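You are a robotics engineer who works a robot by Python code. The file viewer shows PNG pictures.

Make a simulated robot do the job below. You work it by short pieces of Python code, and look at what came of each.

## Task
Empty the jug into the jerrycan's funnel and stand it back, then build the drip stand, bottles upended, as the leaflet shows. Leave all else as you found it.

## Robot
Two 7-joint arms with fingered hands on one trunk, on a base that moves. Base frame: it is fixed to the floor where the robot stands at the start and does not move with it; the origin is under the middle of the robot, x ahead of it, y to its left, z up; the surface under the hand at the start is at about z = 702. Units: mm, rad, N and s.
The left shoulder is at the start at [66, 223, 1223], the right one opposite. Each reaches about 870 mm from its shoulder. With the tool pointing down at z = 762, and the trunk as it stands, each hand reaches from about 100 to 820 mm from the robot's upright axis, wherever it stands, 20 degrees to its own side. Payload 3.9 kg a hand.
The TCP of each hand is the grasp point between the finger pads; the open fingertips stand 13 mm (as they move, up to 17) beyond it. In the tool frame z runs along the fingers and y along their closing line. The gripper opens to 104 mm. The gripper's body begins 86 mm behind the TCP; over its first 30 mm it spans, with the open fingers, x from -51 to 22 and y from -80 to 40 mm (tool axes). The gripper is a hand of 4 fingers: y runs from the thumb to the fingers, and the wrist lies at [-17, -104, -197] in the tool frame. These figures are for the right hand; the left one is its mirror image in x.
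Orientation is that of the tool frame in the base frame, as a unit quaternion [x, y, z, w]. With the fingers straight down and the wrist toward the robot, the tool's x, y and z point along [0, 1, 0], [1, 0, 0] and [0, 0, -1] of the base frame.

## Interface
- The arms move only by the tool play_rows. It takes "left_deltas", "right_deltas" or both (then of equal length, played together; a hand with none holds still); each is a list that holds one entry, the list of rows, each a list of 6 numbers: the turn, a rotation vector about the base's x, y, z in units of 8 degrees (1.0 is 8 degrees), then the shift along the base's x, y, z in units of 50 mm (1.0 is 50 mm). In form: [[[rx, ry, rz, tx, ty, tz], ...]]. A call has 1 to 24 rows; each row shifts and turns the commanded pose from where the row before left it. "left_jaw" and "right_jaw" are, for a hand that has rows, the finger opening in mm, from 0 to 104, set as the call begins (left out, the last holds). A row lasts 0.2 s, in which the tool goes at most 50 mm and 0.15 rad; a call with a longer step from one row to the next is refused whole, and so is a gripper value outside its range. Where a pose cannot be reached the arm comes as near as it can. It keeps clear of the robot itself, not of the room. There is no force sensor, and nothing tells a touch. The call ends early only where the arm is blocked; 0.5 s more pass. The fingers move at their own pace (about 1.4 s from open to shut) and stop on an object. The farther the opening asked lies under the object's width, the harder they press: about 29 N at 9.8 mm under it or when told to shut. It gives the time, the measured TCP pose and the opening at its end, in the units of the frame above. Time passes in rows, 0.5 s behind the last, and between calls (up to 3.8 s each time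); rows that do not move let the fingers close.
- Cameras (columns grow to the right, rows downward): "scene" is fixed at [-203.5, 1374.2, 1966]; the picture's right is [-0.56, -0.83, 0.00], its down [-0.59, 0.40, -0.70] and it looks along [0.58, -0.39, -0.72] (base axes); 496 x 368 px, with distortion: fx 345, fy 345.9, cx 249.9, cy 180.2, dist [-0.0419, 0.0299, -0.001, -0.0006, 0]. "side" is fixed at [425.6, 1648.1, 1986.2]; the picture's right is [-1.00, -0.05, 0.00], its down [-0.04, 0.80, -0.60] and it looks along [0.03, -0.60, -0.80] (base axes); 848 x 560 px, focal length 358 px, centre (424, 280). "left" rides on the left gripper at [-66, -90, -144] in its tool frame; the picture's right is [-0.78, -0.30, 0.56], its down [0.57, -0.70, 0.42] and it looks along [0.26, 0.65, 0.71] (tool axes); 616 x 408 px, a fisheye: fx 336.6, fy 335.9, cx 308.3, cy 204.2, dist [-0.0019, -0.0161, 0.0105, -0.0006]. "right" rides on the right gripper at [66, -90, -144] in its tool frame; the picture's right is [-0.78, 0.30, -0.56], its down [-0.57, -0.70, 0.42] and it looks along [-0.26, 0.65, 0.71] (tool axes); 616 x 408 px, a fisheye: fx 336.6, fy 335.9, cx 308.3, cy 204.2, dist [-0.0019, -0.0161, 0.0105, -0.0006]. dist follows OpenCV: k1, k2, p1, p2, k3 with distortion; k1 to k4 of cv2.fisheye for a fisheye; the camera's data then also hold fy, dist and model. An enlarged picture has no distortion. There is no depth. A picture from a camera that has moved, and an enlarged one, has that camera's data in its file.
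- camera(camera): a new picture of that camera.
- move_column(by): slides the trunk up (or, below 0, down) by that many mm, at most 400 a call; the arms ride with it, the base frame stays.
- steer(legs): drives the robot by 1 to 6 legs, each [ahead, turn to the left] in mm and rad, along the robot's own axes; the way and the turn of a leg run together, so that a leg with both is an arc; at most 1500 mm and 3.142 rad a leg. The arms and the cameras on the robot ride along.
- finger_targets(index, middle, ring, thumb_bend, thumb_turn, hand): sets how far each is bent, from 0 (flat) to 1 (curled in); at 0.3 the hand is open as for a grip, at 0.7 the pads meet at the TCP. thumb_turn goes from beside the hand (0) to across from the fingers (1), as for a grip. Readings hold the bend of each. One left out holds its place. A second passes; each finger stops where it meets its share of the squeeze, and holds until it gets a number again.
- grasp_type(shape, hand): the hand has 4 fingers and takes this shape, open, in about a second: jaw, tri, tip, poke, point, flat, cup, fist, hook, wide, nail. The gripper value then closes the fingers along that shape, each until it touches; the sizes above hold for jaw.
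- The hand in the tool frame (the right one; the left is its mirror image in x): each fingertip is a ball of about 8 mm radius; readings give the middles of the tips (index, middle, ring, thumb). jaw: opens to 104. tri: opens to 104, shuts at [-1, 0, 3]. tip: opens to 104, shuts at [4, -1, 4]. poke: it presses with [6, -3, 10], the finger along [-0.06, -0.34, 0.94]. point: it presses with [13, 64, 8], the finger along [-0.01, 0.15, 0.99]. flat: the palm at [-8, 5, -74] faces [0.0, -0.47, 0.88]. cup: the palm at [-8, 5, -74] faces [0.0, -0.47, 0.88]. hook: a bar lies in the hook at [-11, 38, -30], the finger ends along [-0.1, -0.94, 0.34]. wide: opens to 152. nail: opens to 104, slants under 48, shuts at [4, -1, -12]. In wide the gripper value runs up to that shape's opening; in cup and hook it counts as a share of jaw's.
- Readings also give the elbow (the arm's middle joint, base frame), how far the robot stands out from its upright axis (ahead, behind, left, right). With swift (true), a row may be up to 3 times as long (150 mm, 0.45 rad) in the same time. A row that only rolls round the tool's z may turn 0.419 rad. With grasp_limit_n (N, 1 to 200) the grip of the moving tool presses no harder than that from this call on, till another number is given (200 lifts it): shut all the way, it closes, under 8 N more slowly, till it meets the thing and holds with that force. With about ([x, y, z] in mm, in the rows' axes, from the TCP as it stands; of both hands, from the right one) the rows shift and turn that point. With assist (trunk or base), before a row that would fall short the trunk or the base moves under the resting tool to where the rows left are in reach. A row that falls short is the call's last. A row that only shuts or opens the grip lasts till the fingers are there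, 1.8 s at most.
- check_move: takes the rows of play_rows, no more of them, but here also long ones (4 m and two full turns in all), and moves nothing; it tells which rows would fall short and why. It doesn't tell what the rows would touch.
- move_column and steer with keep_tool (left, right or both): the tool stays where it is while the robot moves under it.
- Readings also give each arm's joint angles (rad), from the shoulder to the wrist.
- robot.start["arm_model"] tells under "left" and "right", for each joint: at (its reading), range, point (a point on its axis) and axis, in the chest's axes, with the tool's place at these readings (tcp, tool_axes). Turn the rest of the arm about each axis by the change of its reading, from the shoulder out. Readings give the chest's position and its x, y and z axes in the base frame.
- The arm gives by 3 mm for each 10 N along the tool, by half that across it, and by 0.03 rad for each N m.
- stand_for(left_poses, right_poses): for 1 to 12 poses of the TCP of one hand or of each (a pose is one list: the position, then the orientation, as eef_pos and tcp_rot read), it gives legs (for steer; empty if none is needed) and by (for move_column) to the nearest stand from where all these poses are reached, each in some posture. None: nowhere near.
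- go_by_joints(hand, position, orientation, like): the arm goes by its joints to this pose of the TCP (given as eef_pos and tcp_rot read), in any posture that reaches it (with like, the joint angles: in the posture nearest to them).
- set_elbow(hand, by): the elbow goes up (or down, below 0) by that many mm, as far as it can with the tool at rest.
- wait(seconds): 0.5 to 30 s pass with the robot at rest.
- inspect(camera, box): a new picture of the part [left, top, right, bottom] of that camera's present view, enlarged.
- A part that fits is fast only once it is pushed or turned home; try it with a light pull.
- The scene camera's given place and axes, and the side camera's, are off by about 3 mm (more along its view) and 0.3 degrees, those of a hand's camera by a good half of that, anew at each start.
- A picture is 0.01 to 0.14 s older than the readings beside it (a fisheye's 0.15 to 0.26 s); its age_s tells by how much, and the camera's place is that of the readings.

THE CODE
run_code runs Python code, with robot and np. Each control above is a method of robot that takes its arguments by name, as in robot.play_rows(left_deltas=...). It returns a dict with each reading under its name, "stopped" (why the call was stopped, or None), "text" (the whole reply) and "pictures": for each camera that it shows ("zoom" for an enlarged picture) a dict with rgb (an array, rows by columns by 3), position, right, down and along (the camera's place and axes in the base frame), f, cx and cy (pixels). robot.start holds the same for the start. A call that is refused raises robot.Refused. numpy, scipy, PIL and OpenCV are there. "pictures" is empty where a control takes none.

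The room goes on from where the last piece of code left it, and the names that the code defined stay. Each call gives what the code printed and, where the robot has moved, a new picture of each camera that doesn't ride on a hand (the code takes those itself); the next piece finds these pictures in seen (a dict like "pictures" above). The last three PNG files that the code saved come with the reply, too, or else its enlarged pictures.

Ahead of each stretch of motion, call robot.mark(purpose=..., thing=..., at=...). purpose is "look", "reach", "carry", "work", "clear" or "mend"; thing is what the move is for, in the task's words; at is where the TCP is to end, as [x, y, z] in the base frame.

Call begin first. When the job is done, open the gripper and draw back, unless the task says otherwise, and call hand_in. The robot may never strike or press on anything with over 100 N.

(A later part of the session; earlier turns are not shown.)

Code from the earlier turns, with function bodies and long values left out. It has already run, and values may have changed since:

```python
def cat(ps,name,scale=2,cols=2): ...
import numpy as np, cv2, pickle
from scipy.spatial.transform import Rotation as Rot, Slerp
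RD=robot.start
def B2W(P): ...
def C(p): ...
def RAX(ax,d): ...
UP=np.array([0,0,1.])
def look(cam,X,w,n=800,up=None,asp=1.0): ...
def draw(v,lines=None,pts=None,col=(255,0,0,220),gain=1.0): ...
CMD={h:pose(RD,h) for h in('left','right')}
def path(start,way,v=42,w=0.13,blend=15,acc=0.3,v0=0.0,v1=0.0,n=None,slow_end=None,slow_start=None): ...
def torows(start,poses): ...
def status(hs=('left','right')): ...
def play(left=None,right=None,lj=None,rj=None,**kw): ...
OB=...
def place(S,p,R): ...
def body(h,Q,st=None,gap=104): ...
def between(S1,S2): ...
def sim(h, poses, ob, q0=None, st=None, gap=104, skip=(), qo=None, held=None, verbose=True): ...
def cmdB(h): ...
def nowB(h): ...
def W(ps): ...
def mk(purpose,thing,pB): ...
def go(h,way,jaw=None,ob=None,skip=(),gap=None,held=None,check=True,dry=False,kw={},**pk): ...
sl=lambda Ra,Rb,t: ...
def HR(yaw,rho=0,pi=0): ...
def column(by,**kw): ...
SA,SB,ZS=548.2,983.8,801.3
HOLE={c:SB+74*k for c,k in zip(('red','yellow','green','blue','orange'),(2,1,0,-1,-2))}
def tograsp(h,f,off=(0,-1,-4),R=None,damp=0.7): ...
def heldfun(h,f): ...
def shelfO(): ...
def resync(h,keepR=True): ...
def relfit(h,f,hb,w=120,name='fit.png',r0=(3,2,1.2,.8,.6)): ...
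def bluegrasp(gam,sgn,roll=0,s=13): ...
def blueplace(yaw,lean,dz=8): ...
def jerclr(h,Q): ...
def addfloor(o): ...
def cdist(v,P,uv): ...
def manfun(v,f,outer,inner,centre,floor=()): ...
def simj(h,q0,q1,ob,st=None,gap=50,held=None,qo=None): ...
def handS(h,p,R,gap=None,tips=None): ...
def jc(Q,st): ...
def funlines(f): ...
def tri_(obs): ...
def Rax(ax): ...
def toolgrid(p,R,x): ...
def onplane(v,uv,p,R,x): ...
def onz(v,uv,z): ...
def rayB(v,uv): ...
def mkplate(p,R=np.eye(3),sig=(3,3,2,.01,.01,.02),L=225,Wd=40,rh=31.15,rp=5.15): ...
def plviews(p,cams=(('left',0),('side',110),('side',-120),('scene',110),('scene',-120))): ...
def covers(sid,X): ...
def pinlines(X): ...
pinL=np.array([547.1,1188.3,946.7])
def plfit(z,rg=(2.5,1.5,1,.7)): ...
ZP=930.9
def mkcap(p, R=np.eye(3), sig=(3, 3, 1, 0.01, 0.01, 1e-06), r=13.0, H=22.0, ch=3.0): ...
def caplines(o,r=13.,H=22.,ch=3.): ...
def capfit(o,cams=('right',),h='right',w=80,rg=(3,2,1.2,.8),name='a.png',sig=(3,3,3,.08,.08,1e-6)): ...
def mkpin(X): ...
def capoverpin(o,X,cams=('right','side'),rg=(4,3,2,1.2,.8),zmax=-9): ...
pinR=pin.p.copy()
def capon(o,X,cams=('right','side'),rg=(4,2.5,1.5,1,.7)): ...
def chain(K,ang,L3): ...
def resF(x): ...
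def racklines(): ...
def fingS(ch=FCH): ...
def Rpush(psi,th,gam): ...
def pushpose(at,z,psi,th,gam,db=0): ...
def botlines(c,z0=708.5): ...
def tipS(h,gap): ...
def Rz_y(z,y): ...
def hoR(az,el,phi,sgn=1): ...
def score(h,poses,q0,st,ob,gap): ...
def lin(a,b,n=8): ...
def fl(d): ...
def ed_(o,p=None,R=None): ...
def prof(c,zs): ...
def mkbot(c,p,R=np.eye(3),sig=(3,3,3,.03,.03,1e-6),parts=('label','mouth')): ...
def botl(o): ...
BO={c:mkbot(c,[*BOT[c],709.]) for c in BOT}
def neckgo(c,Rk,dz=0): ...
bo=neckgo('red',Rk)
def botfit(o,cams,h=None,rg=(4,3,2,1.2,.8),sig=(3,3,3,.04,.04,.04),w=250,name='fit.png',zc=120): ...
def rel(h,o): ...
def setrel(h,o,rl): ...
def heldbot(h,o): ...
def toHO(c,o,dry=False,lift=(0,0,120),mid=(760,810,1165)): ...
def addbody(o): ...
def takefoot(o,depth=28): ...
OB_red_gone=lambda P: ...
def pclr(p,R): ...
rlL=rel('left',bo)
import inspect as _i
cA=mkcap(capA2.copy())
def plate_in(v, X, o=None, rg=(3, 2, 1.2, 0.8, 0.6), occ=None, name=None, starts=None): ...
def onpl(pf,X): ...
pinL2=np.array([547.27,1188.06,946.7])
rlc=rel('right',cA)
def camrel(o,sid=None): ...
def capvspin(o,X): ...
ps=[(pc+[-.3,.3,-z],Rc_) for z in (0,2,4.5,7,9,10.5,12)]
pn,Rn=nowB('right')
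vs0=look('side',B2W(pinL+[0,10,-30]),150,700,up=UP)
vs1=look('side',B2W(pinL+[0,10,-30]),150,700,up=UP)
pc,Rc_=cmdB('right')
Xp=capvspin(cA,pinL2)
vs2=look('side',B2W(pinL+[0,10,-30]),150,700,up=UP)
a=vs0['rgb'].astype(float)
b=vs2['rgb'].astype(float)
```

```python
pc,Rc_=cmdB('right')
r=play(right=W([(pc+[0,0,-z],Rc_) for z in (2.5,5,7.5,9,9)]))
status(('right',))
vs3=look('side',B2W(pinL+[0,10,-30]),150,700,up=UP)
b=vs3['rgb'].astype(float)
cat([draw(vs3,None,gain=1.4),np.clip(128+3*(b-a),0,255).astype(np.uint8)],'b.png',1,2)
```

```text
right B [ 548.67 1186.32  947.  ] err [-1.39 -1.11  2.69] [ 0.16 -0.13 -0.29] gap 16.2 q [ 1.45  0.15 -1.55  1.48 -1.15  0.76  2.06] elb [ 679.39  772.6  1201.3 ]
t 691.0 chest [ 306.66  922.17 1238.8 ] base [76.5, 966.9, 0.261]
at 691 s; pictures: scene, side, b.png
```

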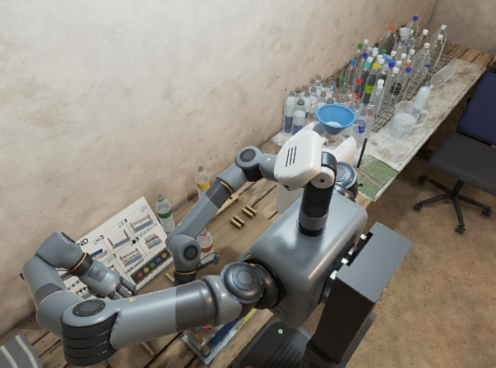

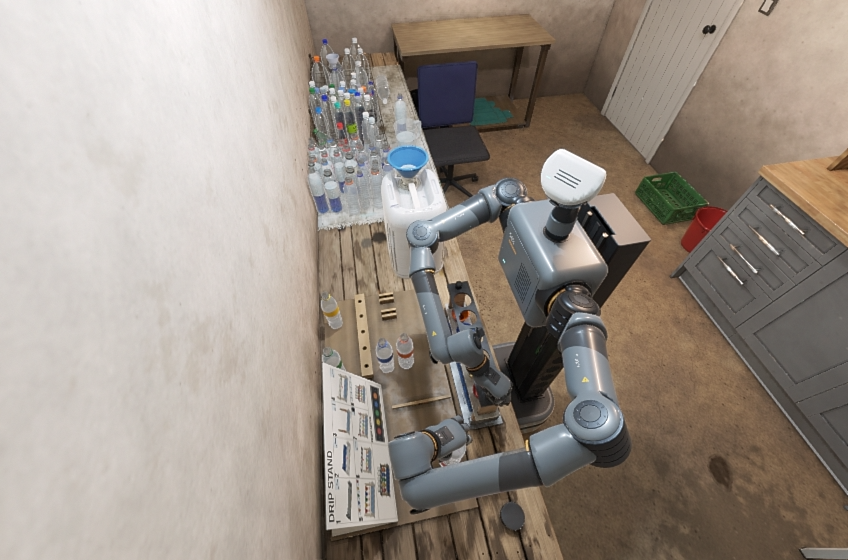

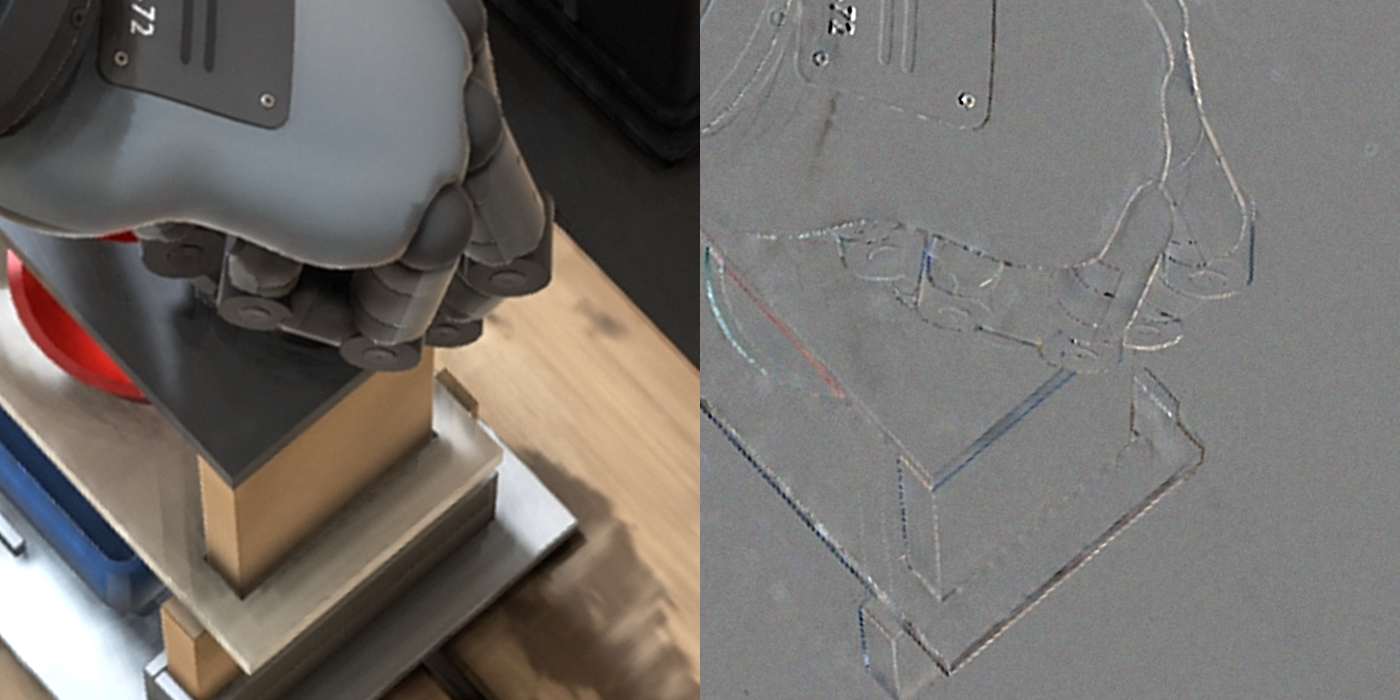

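```python
pc,Rc_=cmdB('right');mk('clear','cap',pc+[0,0,100])
r=play(right=W([(pc+[0,0,2.5],Rc_)]*3+[(pc+[0,0,6],Rc_),(pc+[0,0,16],Rc_),(pc+[0,0,30],Rc_)]),rj=46,grasp_limit_n=12)
print(RD['right_fingertips']);status(('right',))
if RD['right_finger_gap']>40:
    column(72);status()
cL=mkcap(np.array([pinL2[0],pinL2[1],ZP]))
vs=[look(c,B2W(pinL+[0,0,-5]),140,700,up=UP) for c in('right','side')]
cat([draw(v,caplines(cL),gain=1.5,col=(255,0,0,100)) for v in vs],'a.png',1,2)
```

```text
[[10.4, 31.1, 3.8], [-10.9, 30.5, 3.8], [-29.9, -7.2, -53.9], [0.3, -31.9, 2.5]]
right B [ 548.87 1186.68  974.3 ] err [-1.19 -0.75 -0.01] [ 0.05 -0.17 -0.13] gap 46.5 q [ 1.49  0.17 -1.51  1.51 -1.13  0.79  2.1 ] elb [ 685.94  770.77 1217.  ]
t 692.6 chest [ 307.    922.29 1238.8 ] base [76.5, 966.9, 0.261]
trunk moved 70.79999999999995
left B [ 715.94 1320.86 1103.9 ] err [ 0.94  0.86 -1.1 ] [0.16 0.02 0.12] gap 52.8 q [ 1.8   1.57 -2.2   1.51 -0.86  1.71  0.44] elb [ 499.48 1397.71 1423.1 ]
right B [ 549.33 1187.29 1044.8 ] err [-0.73 -0.14 -1.51] [ 0.05 -0.17 -0.13] gap 46.5 q [ 1.49  0.17 -1.52  1.51 -1.13  0.79  2.09] elb [ 683.86  768.19 1287.2 ]
t 694.1 chest [ 307.65  922.85 1309.6 ] base [76.5, 966.9, 0.261]
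at 694 s; pictures: scene, side, a.png
```

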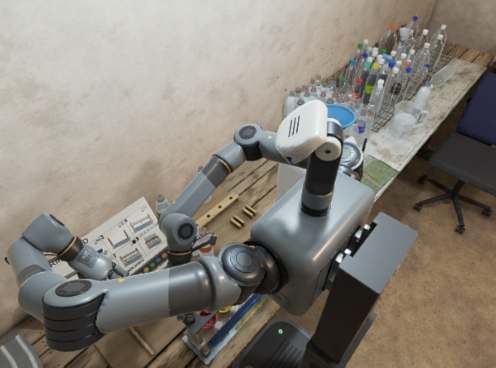

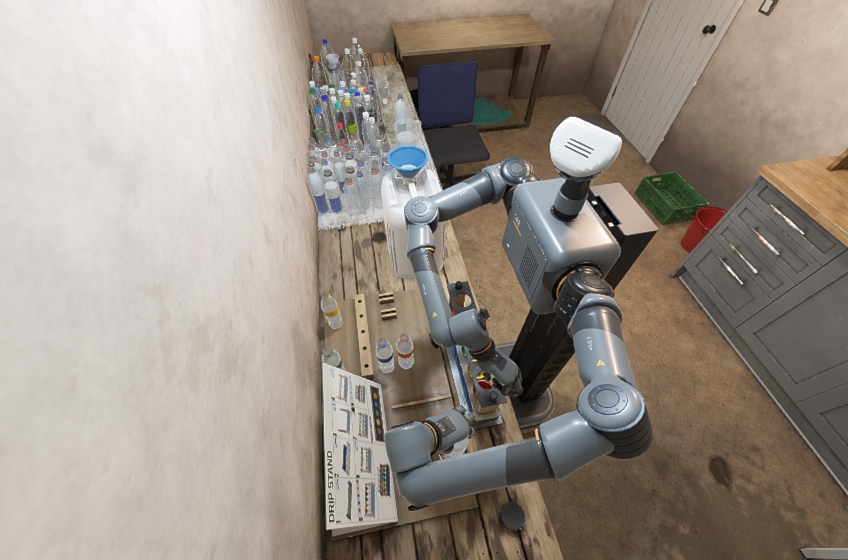

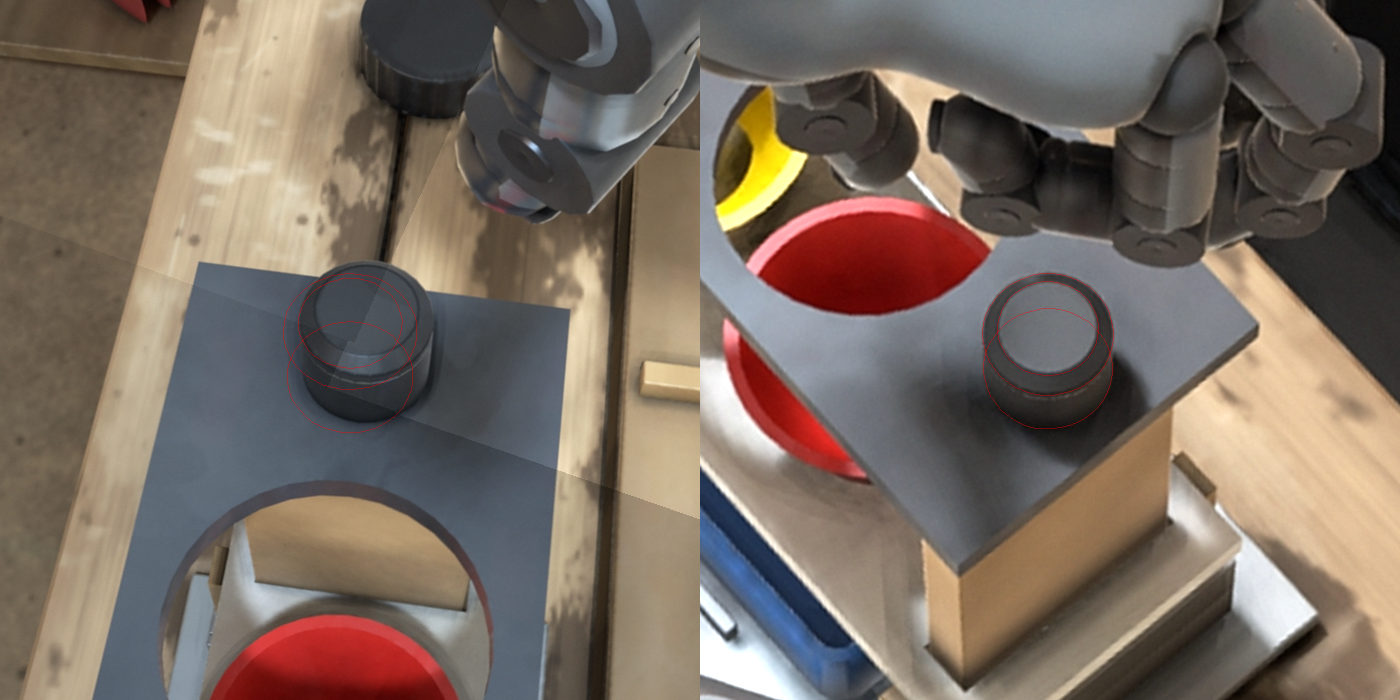

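```python
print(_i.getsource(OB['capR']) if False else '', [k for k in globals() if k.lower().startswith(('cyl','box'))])
setrel('left',bo,rlL);print(bo.p,bo.R[:,2],bo.parts)
vs=botfit(bo,('side','scene','left','right'),'left',rg=(4,3,2,1.2,.8),sig=(3,3,3,.03,.03,.03),zc=110,w=260)
```

```text
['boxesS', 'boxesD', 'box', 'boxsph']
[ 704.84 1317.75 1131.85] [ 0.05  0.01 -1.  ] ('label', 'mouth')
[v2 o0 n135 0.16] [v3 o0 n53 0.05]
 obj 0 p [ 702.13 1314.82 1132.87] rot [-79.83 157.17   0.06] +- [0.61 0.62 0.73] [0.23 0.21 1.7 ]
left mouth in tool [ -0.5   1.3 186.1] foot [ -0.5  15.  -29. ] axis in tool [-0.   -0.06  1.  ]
at 694 s; pictures: fit.png
```

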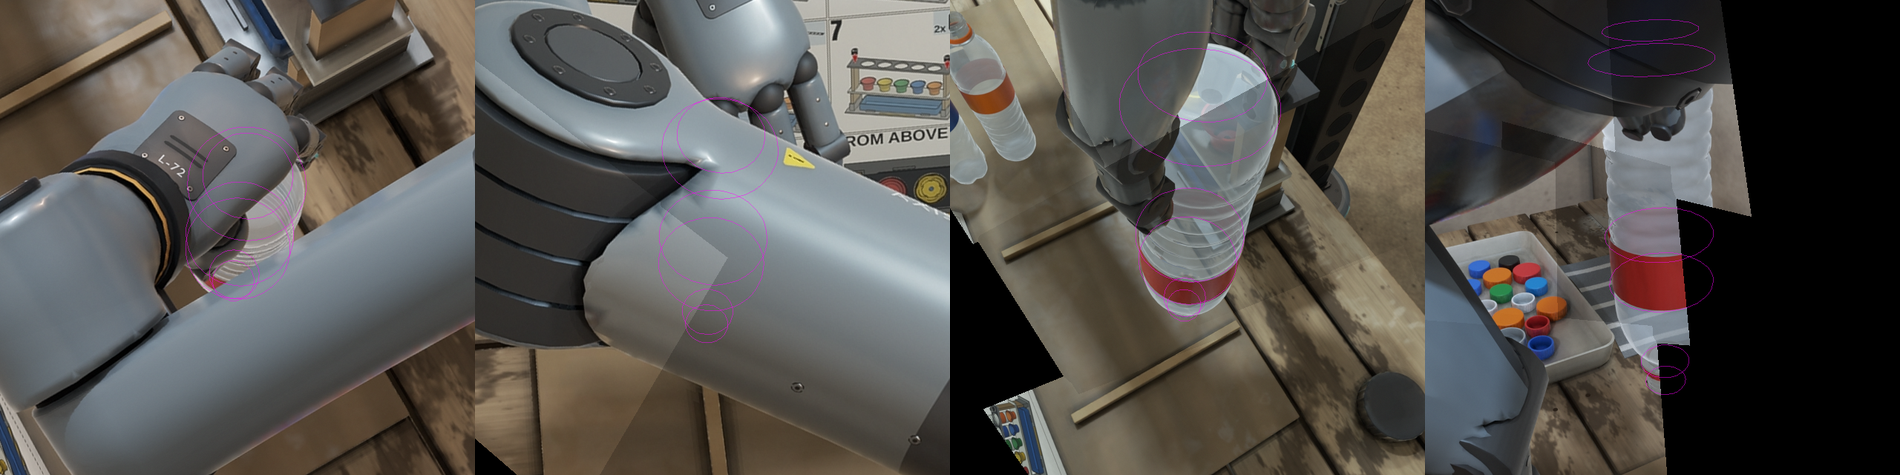

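```python
rlL=rel('left',bo)
oy=mkbot('yellow',BO['yellow'].p.copy());vs=botfit(oy,('side','scene'),sig=(4,4,1,1e-6,1e-6,1e-6),zc=150,w=200,name='a.png');print(oy.p,BO['yellow'].p)
def cylOB(x,y,z0,z1,r):
    def f(P):
        dr=np.hypot(P[...,0]-x,P[...,1]-y)-r;dz=np.maximum(z0-P[...,2],P[...,2]-z1)
        return np.where((dr<0)&(dz<0),np.maximum(dr,dz),np.hypot(np.maximum(dr,0),np.maximum(dz,0)))
    return f
OB['capL']=cylOB(pinL2[0],pinL2[1],ZP,ZP+22,13)
def botpose(rl,M,u,yaw):
    # tool pose that puts the mouth at M with the bottle pointing along u (foot->mouth)
    R0=HR(yaw);ax=R0@rl[1][:,2];u=np.array(u,float)/np.linalg.norm(u);cr=np.cross(ax,u)
    R=Rot.from_rotvec(cr/max(np.linalg.norm(cr),1e-9)*np.arccos(np.clip(ax@u,-1,1))).as_matrix()@R0
    return np.array(M,float)-R@(rl[0]+rl[1][:,2]*215.5),R
DN=np.array([0,0,-1.])
for yaw in (150,165,180,195,205):
    H=np.array([SA,HOLE['red'],0])
    w=[botpose(rlL,[690,1270,965],DN,(205+yaw)/2),botpose(rlL,H+[25,0,965],DN,yaw),botpose(rlL,H+[0,0,930],DN,yaw),botpose(rlL,H+[0,0,804],DN,yaw)]
    ps=path(cmdB('left'),w,v=30,blend=20);print(yaw,w[-1][0]);Q=sim('left',ps,OB,gap=55,qo=np.array([0.96,0.6,-1.36,0.73,-0.86,0.72,1.54]))
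```

```text
[v0 o0 n132 0.24] [v1 o0 n22 0.16]
 obj 0 p [1025.99  717.    707.99] rot [-0.  0.  0.] +- [0.35 0.45 0.6 ] [0. 0. 0.]
[1025.99  717.    707.99] [1025.5  716.6  709. ]
150 [ 559.36 1124.81  989.62]
left n=19 err 0.0 margin 0.13(q6@5) arm 212 plate@18 hand 35 capL@18 other 311 self 81 qend [ 1.7   1.06 -2.17  2.14 -1.2   1.36  0.57]
165 [ 560.79 1127.94  989.62]
left n=18 err 0.0 margin 0.15(q6@4) arm 217 plate@17 hand 39 capL@17 other 323 self 75 qend [ 1.68  1.16 -2.19  2.12 -1.11  1.3   0.65]
180 [ 561.36 1131.33  989.62]
left n=17 err 0.0 margin 0.18(q6@3) arm 220 plate@16 hand 43 capL@16 other 323 self 75 qend [ 1.67  1.27 -2.22  2.12 -1.03  1.23  0.73]
195 [ 561.03 1134.75  989.62]
left n=17 err 0.0 margin 0.21(q6@3) arm 214 capL@16 hand 48 plate@16 other 324 self 81 qend [ 1.65  1.38 -2.26  2.13 -0.97  1.16  0.81]
205 [ 560.32 1136.93  989.62]
left n=17 err 0.0 margin 0.23(q6@3) arm 209 capL@16 hand 48 plate@16 other 324 self 86 qend [ 1.65  1.46 -2.29  2.15 -0.93  1.1   0.86]
at 694 s; pictures: a.png
```

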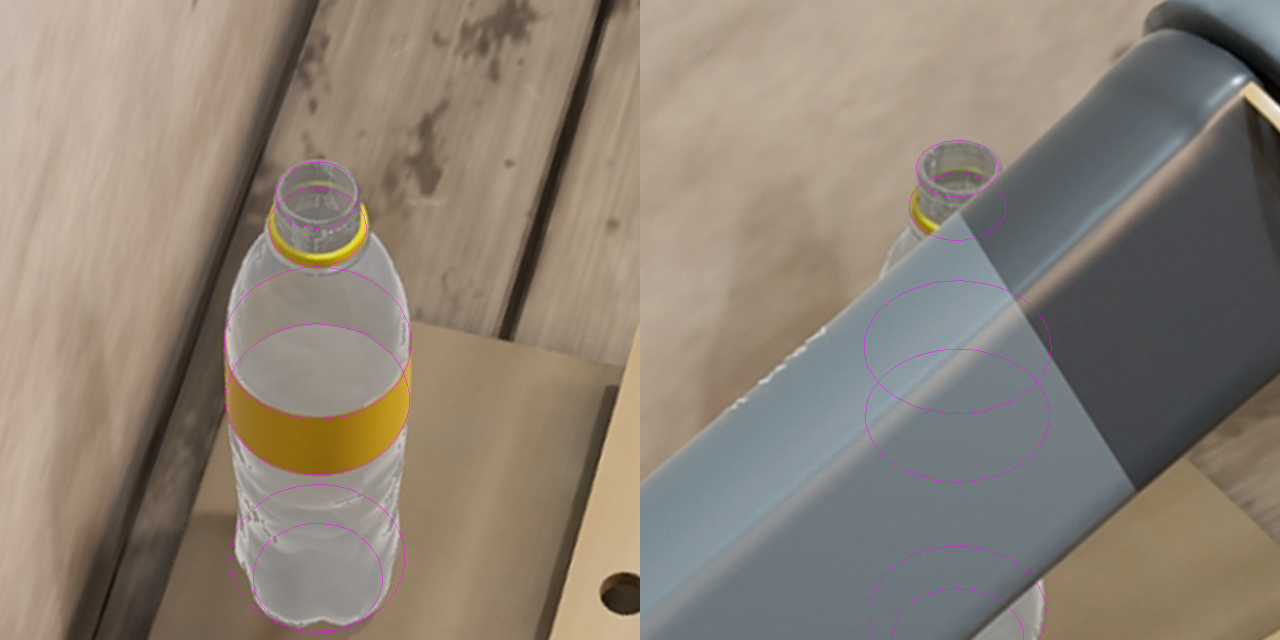

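```python
BO['yellow'].p=oy.p.copy()
def hoverof(c,Rk,h=50): return BO[c].p+[0,0,215.5+h]-Rk@[-.7,-1,-6.5]
def both(psl,psr,gl=55,gr=46,Hl=None,Hr=None):
    n=max(len(psl),len(psr));psl=list(psl)+[psl[-1]]*(n-len(psl));psr=list(psr)+[psr[-1]]*(n-len(psr))
    Ql=sim('left',psl,OB,gap=gl,held=Hl,qo=None,verbose=False);Qr=sim('right',psr,OB,gap=gr,held=Hr,verbose=False)
    sim('left',psl,OB,gap=gl,held=Hl,qo=Qr[-1]);sim('right',psr,OB,gap=gr,held=Hr,qo=Ql[-1])
    Sl=body('left',Ql,gap=gl)[0];Sr=body('right',Qr,gap=gr)[0];d=[]
    for i in range(n):
        a=Sl[i] if Hl is None else np.r_[Sl[i],place(Hl,*psl[i])];b=Sr[i] if Hr is None else np.r_[Sr[i],place(Hr,*psr[i])]
        d.append(float(np.min(between(a[None],b))))
    print('n',n,'arms apart',np.round(d).astype(int),'jer',jerclr('right',Qr).min().round());return psl,psr
pc,Rc_=cmdB('right')
for lean,yaw in ((10,70),(5,60),(10,55),(0,60)):
    Rky=RAX([0,1,0],-lean)@HR(yaw);ph=hoverof('yellow',Rky)
    psr=path(cmdB('right'),[(np.array([760,980,1070.]),sl(Rc_,Rky,.45)),(ph+[-15,10,45],sl(Rc_,Rky,.95)),(ph,Rky)],v=42,blend=40)
    print(lean,yaw,ph);Q=sim('right',psr+[(ph-[0,0,z],Rky) for z in (25,50)],OB,gap=46,skip=('b_yellow',))
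```

```text
10 70 [1026.81  718.17  967.03]
right n=22 err 0.0 margin 0.48(q4@21) arm 55 jer@21 hand 28 wall@19 other 84 self 117 qend [ 1.03  0.67 -1.34  0.51 -0.7   0.87  1.43]
5 60 [1026.46  718.21  967.  ]
right n=22 err 0.0 margin 0.51(q4@21) arm 58 jer@21 hand 21 wall@19 other 83 self 117 qend [ 1.05  0.69 -1.38  0.55 -0.72  0.82  1.66]
10 55 [1027.12  718.22  967.09]
right n=22 err 0.0 margin 0.60(q2@0) arm 43 jer@21 hand 24 wall@19 other 84 self 117 qend [ 0.99  0.8  -1.34  0.76 -0.77  0.61  1.74]
0 60 [1025.89  718.21  966.99]
right n=22 err 0.0 margin 0.27(q4@21) arm 66 wall@19 hand 15 wall@19 other 83 self 117 qend [ 1.1   0.56 -1.43  0.3  -0.67  0.97  1.65]
at 694 s; pictures: none, as the robot has not moved
```

```python
Rky=RAX([0,1,0],-10)@HR(70);phy=hoverof('yellow',Rky)
psr=path(cmdB('right'),[(np.array([760,980,1070.]),sl(Rc_,Rky,.45)),(phy+[-15,10,45],sl(Rc_,Rky,.95)),(phy,Rky)],v=42,blend=40)
H=np.array([SA,HOLE['red'],0]);YW=200
wl=[botpose(rlL,[680,1265,965],DN,203),botpose(rlL,H+[12,10,968],DN,YW),botpose(rlL,H+[0,0,945],DN,YW)]
psl=[cmdB('left')]*6+path(cmdB('left'),wl,v=24,blend=20)
Hl=heldbot('left',bo)
psl,psr=both(psl,psr,Hl=Hl)
print(robot.check_move(left_deltas=[torows(CMD['left'],W(psl))],right_deltas=[torows(CMD['right'],W(psr))])['text'][:200])
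```

```text
left n=21 err 0.0 margin 0.23(q4@20) arm 237 wall@0 hand 173 capL@20 other 323 self 83 held 7 plate@20 qend [ 1.94  1.7  -2.16  2.29 -0.83  1.49  0.97]
right n=21 err 0.0 margin 0.59(q2@0) arm 80 jer@20 hand 28 wall@20 other -41 self 117 qend [ 1.09  0.8  -1.35  0.69 -0.75  0.87  1.55]
n 21 arms apart [ 94  93  92 101 121 142 165 192 219 244 273 307 322 322 322 322 322 323 323 323 323] jer 80.0
every row is in reach
left fingertips at the last pose, as now bent (base frame): [[229.0, 1223.0, 1127.0], [243.0, 1206.0, 1126.0], [248.0, 1181.0, 1132.0], [289.0, 1255.0, 1123.0]]
right fingertips
at 694 s; pictures: scene, side
```

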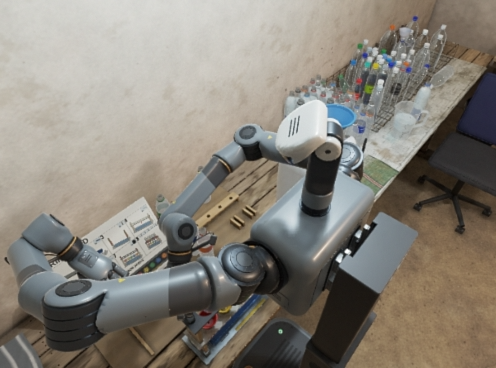

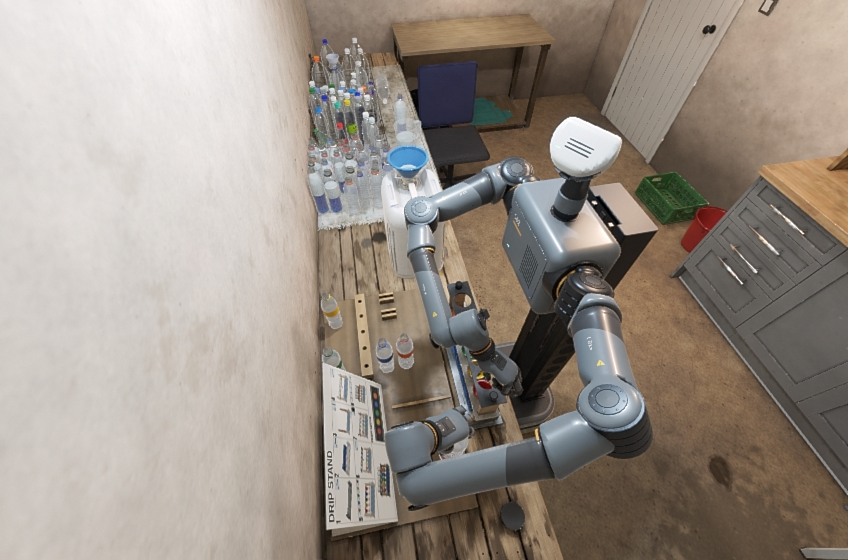

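```python
mk('carry','red bottle',botpose(rlL,H+[0,0,804],DN,YW)[0])
r=play(left=W(psl),right=W(psr))
status();print(RD['left_fingertips'])
setrel('left',bo,rlL)
vs=botfit(bo,('side','scene','left'),'left',rg=(4,3,2,1.2,.8),sig=(3,3,3,.03,.03,.03),zc=150,w=280)
print('mouth',bo.p+bo.R[:,2]*215.5,'axis',bo.R[:,2])
```

```text
left B [ 560.46 1136.3  1130.5 ] err [-0.26  0.44 -0.12] [ 0.45 -0.07  0.6 ] gap 52.7 q [ 1.9   1.71 -2.13  2.29 -0.84  1.49  0.98] elb [ 460.98 1404.9  1424.2 ]
right B [1024.12  715.62  965.4 ] err [-2.69 -2.56 -1.63] [-0.32  0.27 -0.19] gap 46.5 q [ 1.08  0.8  -1.35  0.7  -0.76  0.87  1.56] elb [ 639.37  563.38 1242.4 ]
t 698.5 chest [ 307.53  922.78 1310.9 ] base [76.5, 966.9, 0.261]
[[-10.5, 41.5, 5.8], [11.0, 39.9, 7.4], [33.5, 50.9, 0.7], [-4.0, -24.2, 5.4]]
[v2 o0 n136 0.11]
 obj 0 p [ 546.03 1131.55 1155.6 ] rot [-74.87 162.93   0.5 ] +- [0.76 0.7  1.01] [0.19 0.22 1.7 ]
left mouth in tool [ -0.7   1.2 190.8] foot [ -0.8  16.7 -24.1] axis in tool [ 0.   -0.07  1.  ]
mouth [ 547.9  1133.72  940.11] axis [ 0.01  0.01 -1.  ]
at 699 s; pictures: scene, side, fit.png
```

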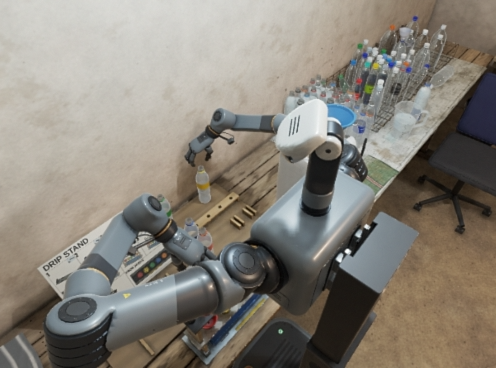

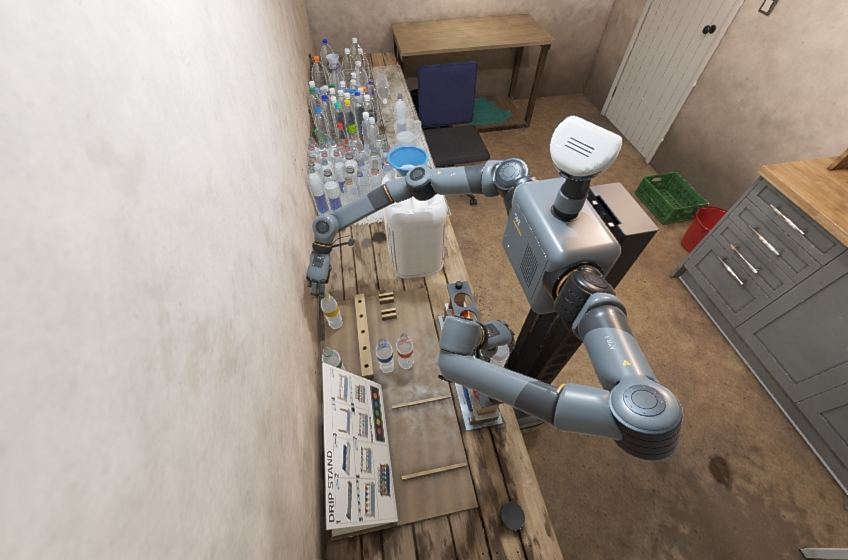

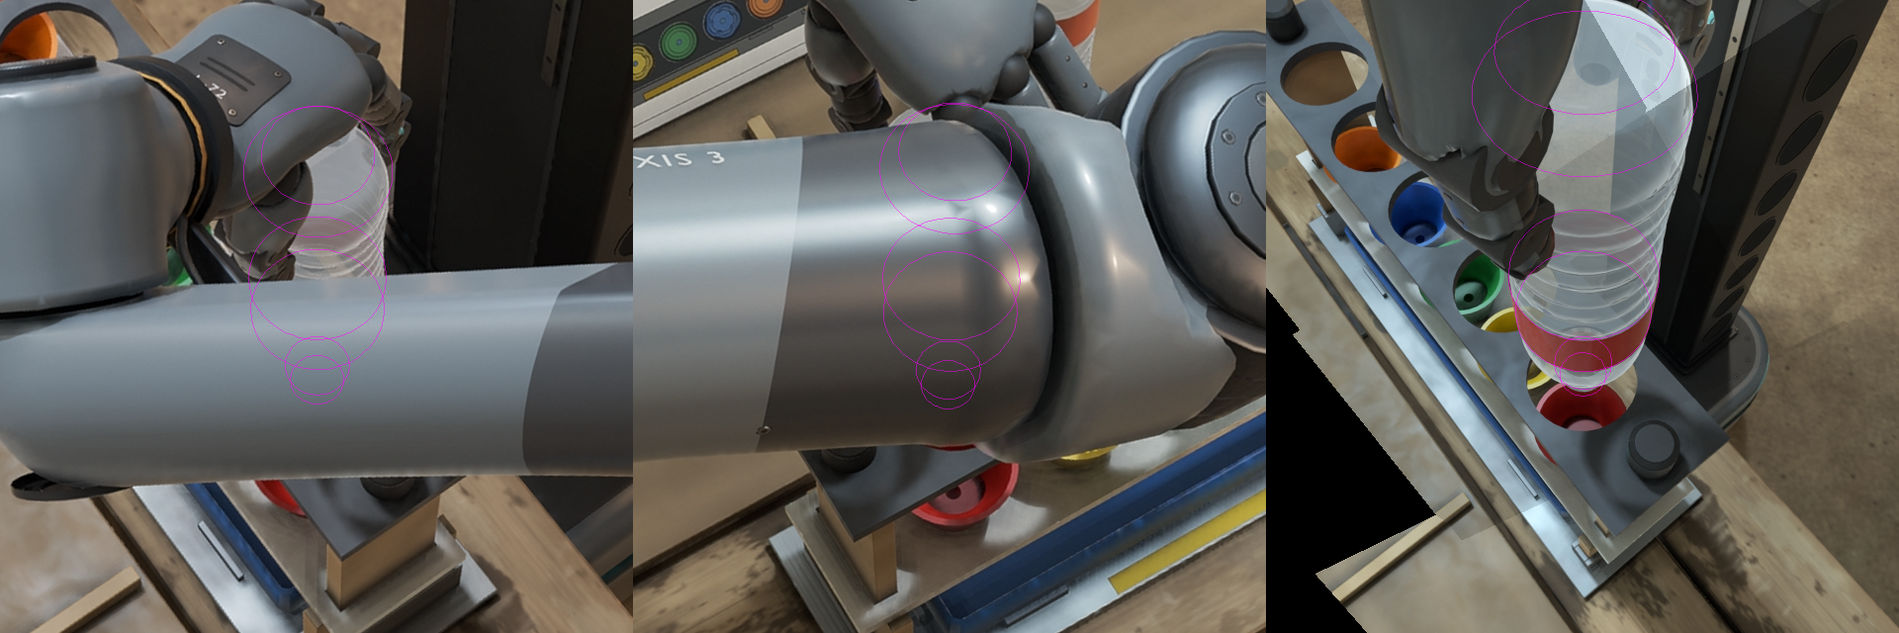

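```python
def botocc(os_):
    def occ(P,u):
        m=np.zeros(len(P),bool)
        for o in os_:
            for t in np.arange(0,330,3.):
                Q=(P+u*t-o.p)@o.R;rr=np.interp(Q[:,2],[-1,0,14,155,195,216,217],[0,24,30.5,30.5,16,15,0]);m|=(np.hypot(Q[:,0],Q[:,1])<rr+.8)&(Q[:,2]>0)&(Q[:,2]<216)&(t>2)
        for X in (pinL2,pinR):
            for t in np.arange(0,60,2.):
                Q=P+u*t;m|=(np.hypot(*(Q-X)[:,:2].T)<14.5)&(Q[:,2]<ZP+24)
        return m
    return occ
PLACED={}
def botvshole(o,rl,w=230,fitbot=True):
    setrel('left',o,rl);c=o.c;Hh=np.array([SA,HOLE[c],ZP])
    if fitbot: botfit(o,('left',),'left',rg=(4,3,2,1.2,.8),sig=(1.2,1.2,.8,.02,.02,.02),zc=110,w=220,name='a.png')
    v=look('left',B2W(Hh+[0,0,0]),w,900,up=UP);pf=plate_in(v,None,None,occ=botocc([o]+list(PLACED.values())),name='fit.png');Hs=onpl(pf,Hh)
    print('hole seen',Hs,'| axis off hole at mouth',(o.p+o.R[:,2]*215.5-Hs).round(1),'at shoulder',(o.p+o.R[:,2]*150-Hs).round(1),'at 90',(o.p+o.R[:,2]*90-Hs).round(1),'tilt',o.R[:2,2].round(3));return Hs
Hs=botvshole(bo,rlL)
```

```text
[v0 o0 n136 0.15]
 obj 0 p [ 547.54 1132.5  1159.31] rot [-74.91 163.3    0.49] +- [0.65 0.61 0.64] [0.19 0.21 1.14]
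left mouth in tool [ -1.    1.  187.1] foot [ -1.2  15.1 -27.9] axis in tool [ 0.   -0.07  1.  ]
[v0 o0 n321 0.05]
 obj 0 p [546.44 982.88 928.66] rot [ 0.19 -0.06 -0.04] +- [0.04 0.06 0.13] [0.08 0.14 0.02]
hole seen [ 546.76 1131.71  929.32] | axis off hole at mouth [ 1.4  2.4 14.5] at shoulder [ 1.2  1.9 80. ] at 90 [  1.1   1.5 140. ] tilt [0.   0.01]
at 699 s; pictures: a.png, fit.png
```

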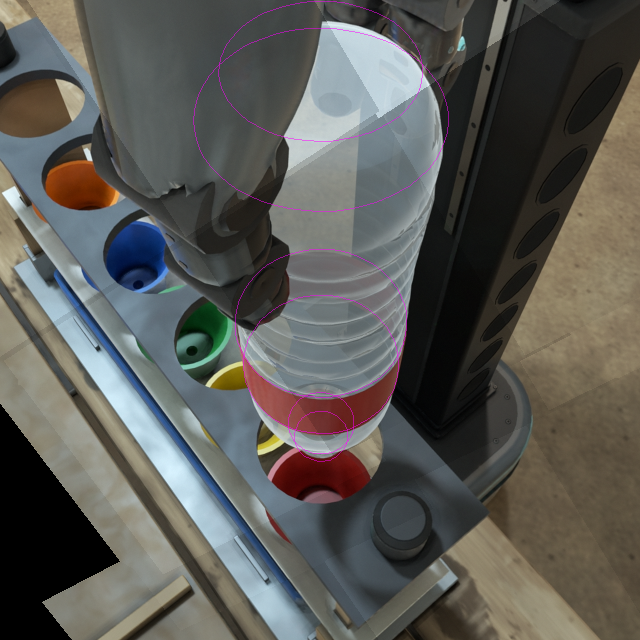

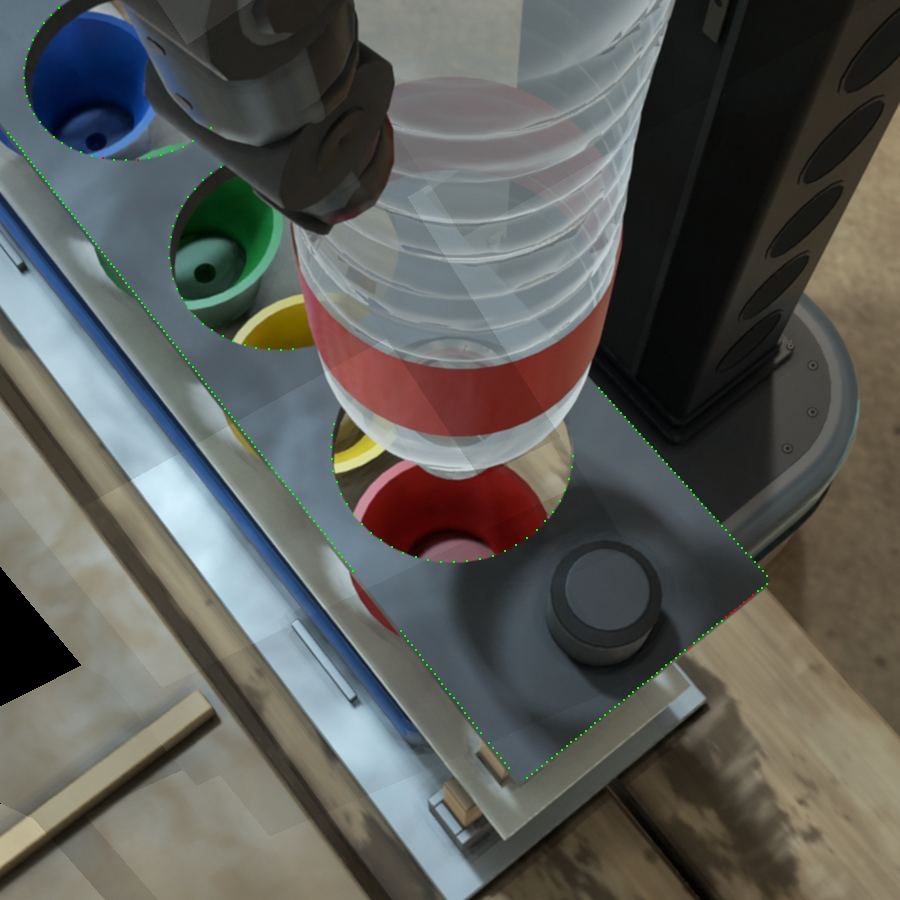

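```python
rlL=rel('left',bo)
def lowerbot(o,Hs,dz,v=12,untilt=.7,gain=1.):
    pc,Rc_=cmdB('left');pn,Rn=nowB('left');dR=Rot.from_rotvec(np.cross(o.R[:,2],DN)*untilt).as_matrix()
    piv=o.p+o.R[:,2]*150;off=(piv-Hs)*[1,1,0]*gain
    p2=pc+(piv-pn)-dR@(piv-pn)-off
    return go('left',[(p2-[0,0,min(dz,20)],dR@Rc_),(p2-[0,0,dz],dR@Rc_)] if dz>20 else [(p2-[0,0,dz],dR@Rc_)],v=v,blend=6)
r=lowerbot(bo,Hs,62)
status(('left',));Hs=botvshole(bo,rlL)
```

```text
left B [ 561.36 1135.36 1067.1 ] err [ 1.61  0.78 -1.47] [-0.09 -0.08  0.11] gap 52.7 q [ 1.75  1.61 -2.17  2.24 -0.92  1.33  0.91] elb [ 488.81 1402.01 1413.6 ]
t 700.6 chest [ 307.65  922.85 1310.9 ] base [76.5, 966.9, 0.261]
[v0 o0 n132 0.19]
 obj 0 p [ 547.5  1131.35 1095.71] rot [  74.18 -163.56    0.63] +- [0.69 0.62 0.64] [0.21 0.25 1.15]
left mouth in tool [ -0.5   3.3 187.5] foot [ -0.8  16.3 -27.6] axis in tool [ 0.   -0.06  1.  ]
[v0 o0 n337 0.03]
 obj 0 p [548.29 982.82 930.58] rot [ 0.13 -0.04 -0.02] +- [0.04 0.05 0.1 ] [0.06 0.13 0.02]
hole seen [ 548.53 1131.64  931.01] | axis off hole at mouth [ -1.8  -2.3 -50.8] at shoulder [-1.6 -1.7 14.7] at 90 [-1.4 -1.1 74.7] tilt [-0.   -0.01]
at 701 s; pictures: scene, side, a.png, fit.png
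```

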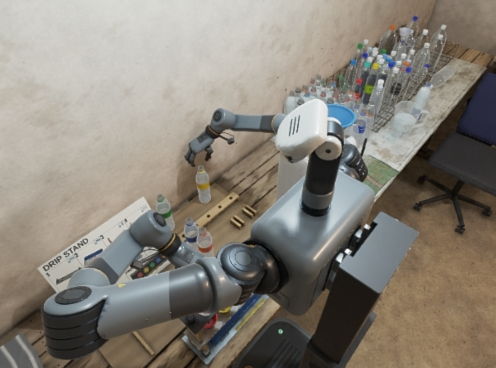

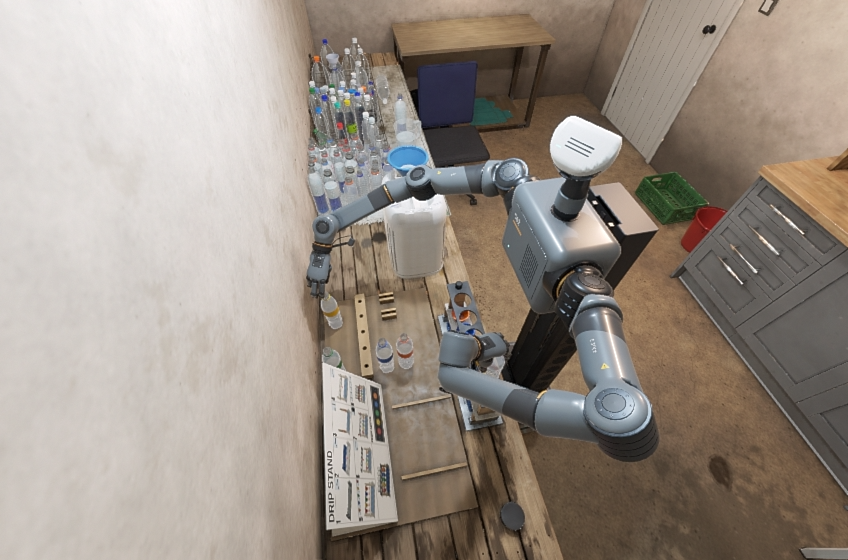

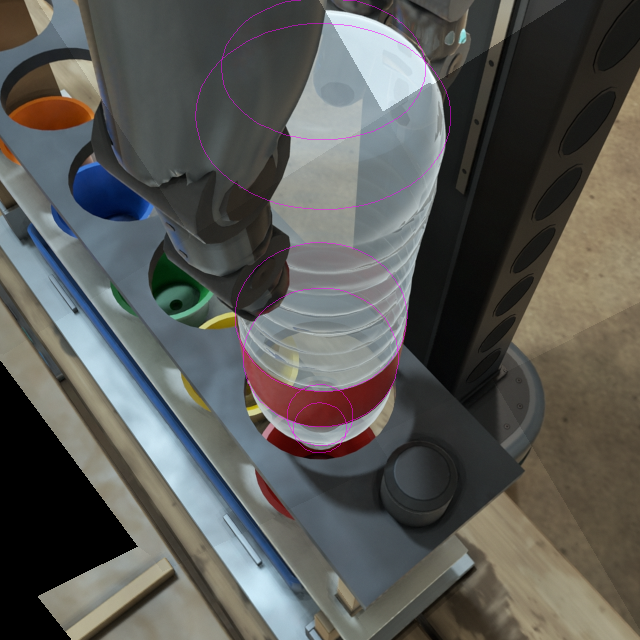

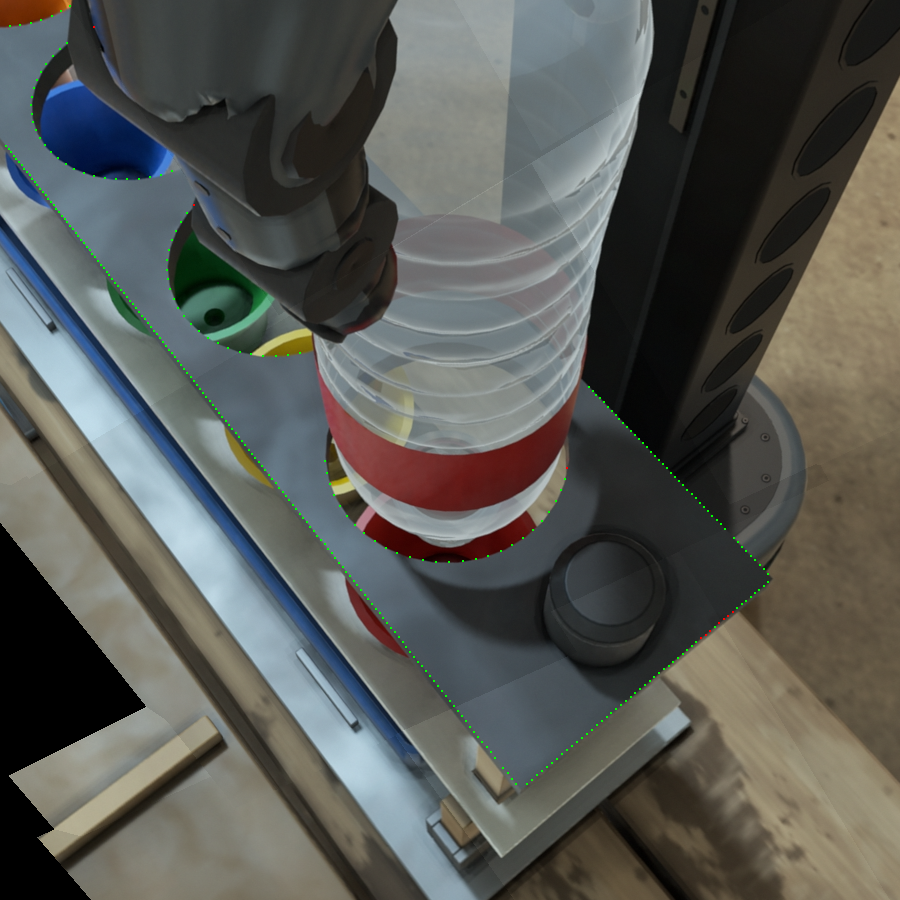

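```python
vs0=look('scene',B2W([SA,1160,820]),260,700,up=UP)
r=lowerbot(bo,Hs,62,v=9,gain=.6,untilt=.5)
status(('left',));print(RD['left_fingertips']);Hs=botvshole(bo,rlL)
vs1=look('scene',B2W([SA,1160,820]),260,700,up=UP)
cat([draw(vs0,None),draw(vs1,botl(bo),col=(255,0,255,120))],'b.png',1,2)
```

```text
left B [ 560.54 1136.18 1005.6 ] err [ 0.07  1.15 -1.02] [-0.   -0.44  0.11] gap 52.7 q [ 1.57  1.49 -2.14  2.16 -0.99  1.2   0.89] elb [ 518.21 1394.29 1390.1 ]
t 703.2 chest [ 306.9   922.73 1310.3 ] base [76.5, 966.9, 0.261]
[[-10.5, 41.5, 5.8], [11.0, 39.9, 7.4], [33.5, 50.9, 0.7], [-4.0, -24.2, 5.4]]
[v0 o0 n75 0.13]
 obj 0 p [ 548.27 1132.33 1034.17] rot [-74.34 163.91   0.31] +- [0.78 0.68 0.69] [0.28 0.37 1.15]
left mouth in tool [ -1.9   2.1 187.3] foot [ -0.5  14.5 -27.8] axis in tool [-0.01 -0.06  1.  ]
[v0 o0 n341 0.02]
 obj 0 p [548.67 984.4  929.54] rot [ 0.1  -0.09 -0.11] +- [0.04 0.04 0.08] [0.05 0.12 0.02]
hole seen [ 549.17 1133.23  929.91] | axis off hole at mouth [  -1.1   -0.2 -111.2] at shoulder [ -1.1  -0.4 -45.7] at 90 [-1.  -0.6 14.3] tilt [-0.  0.]
at 703 s; pictures: scene, side, a.png, fit.png, b.png
```

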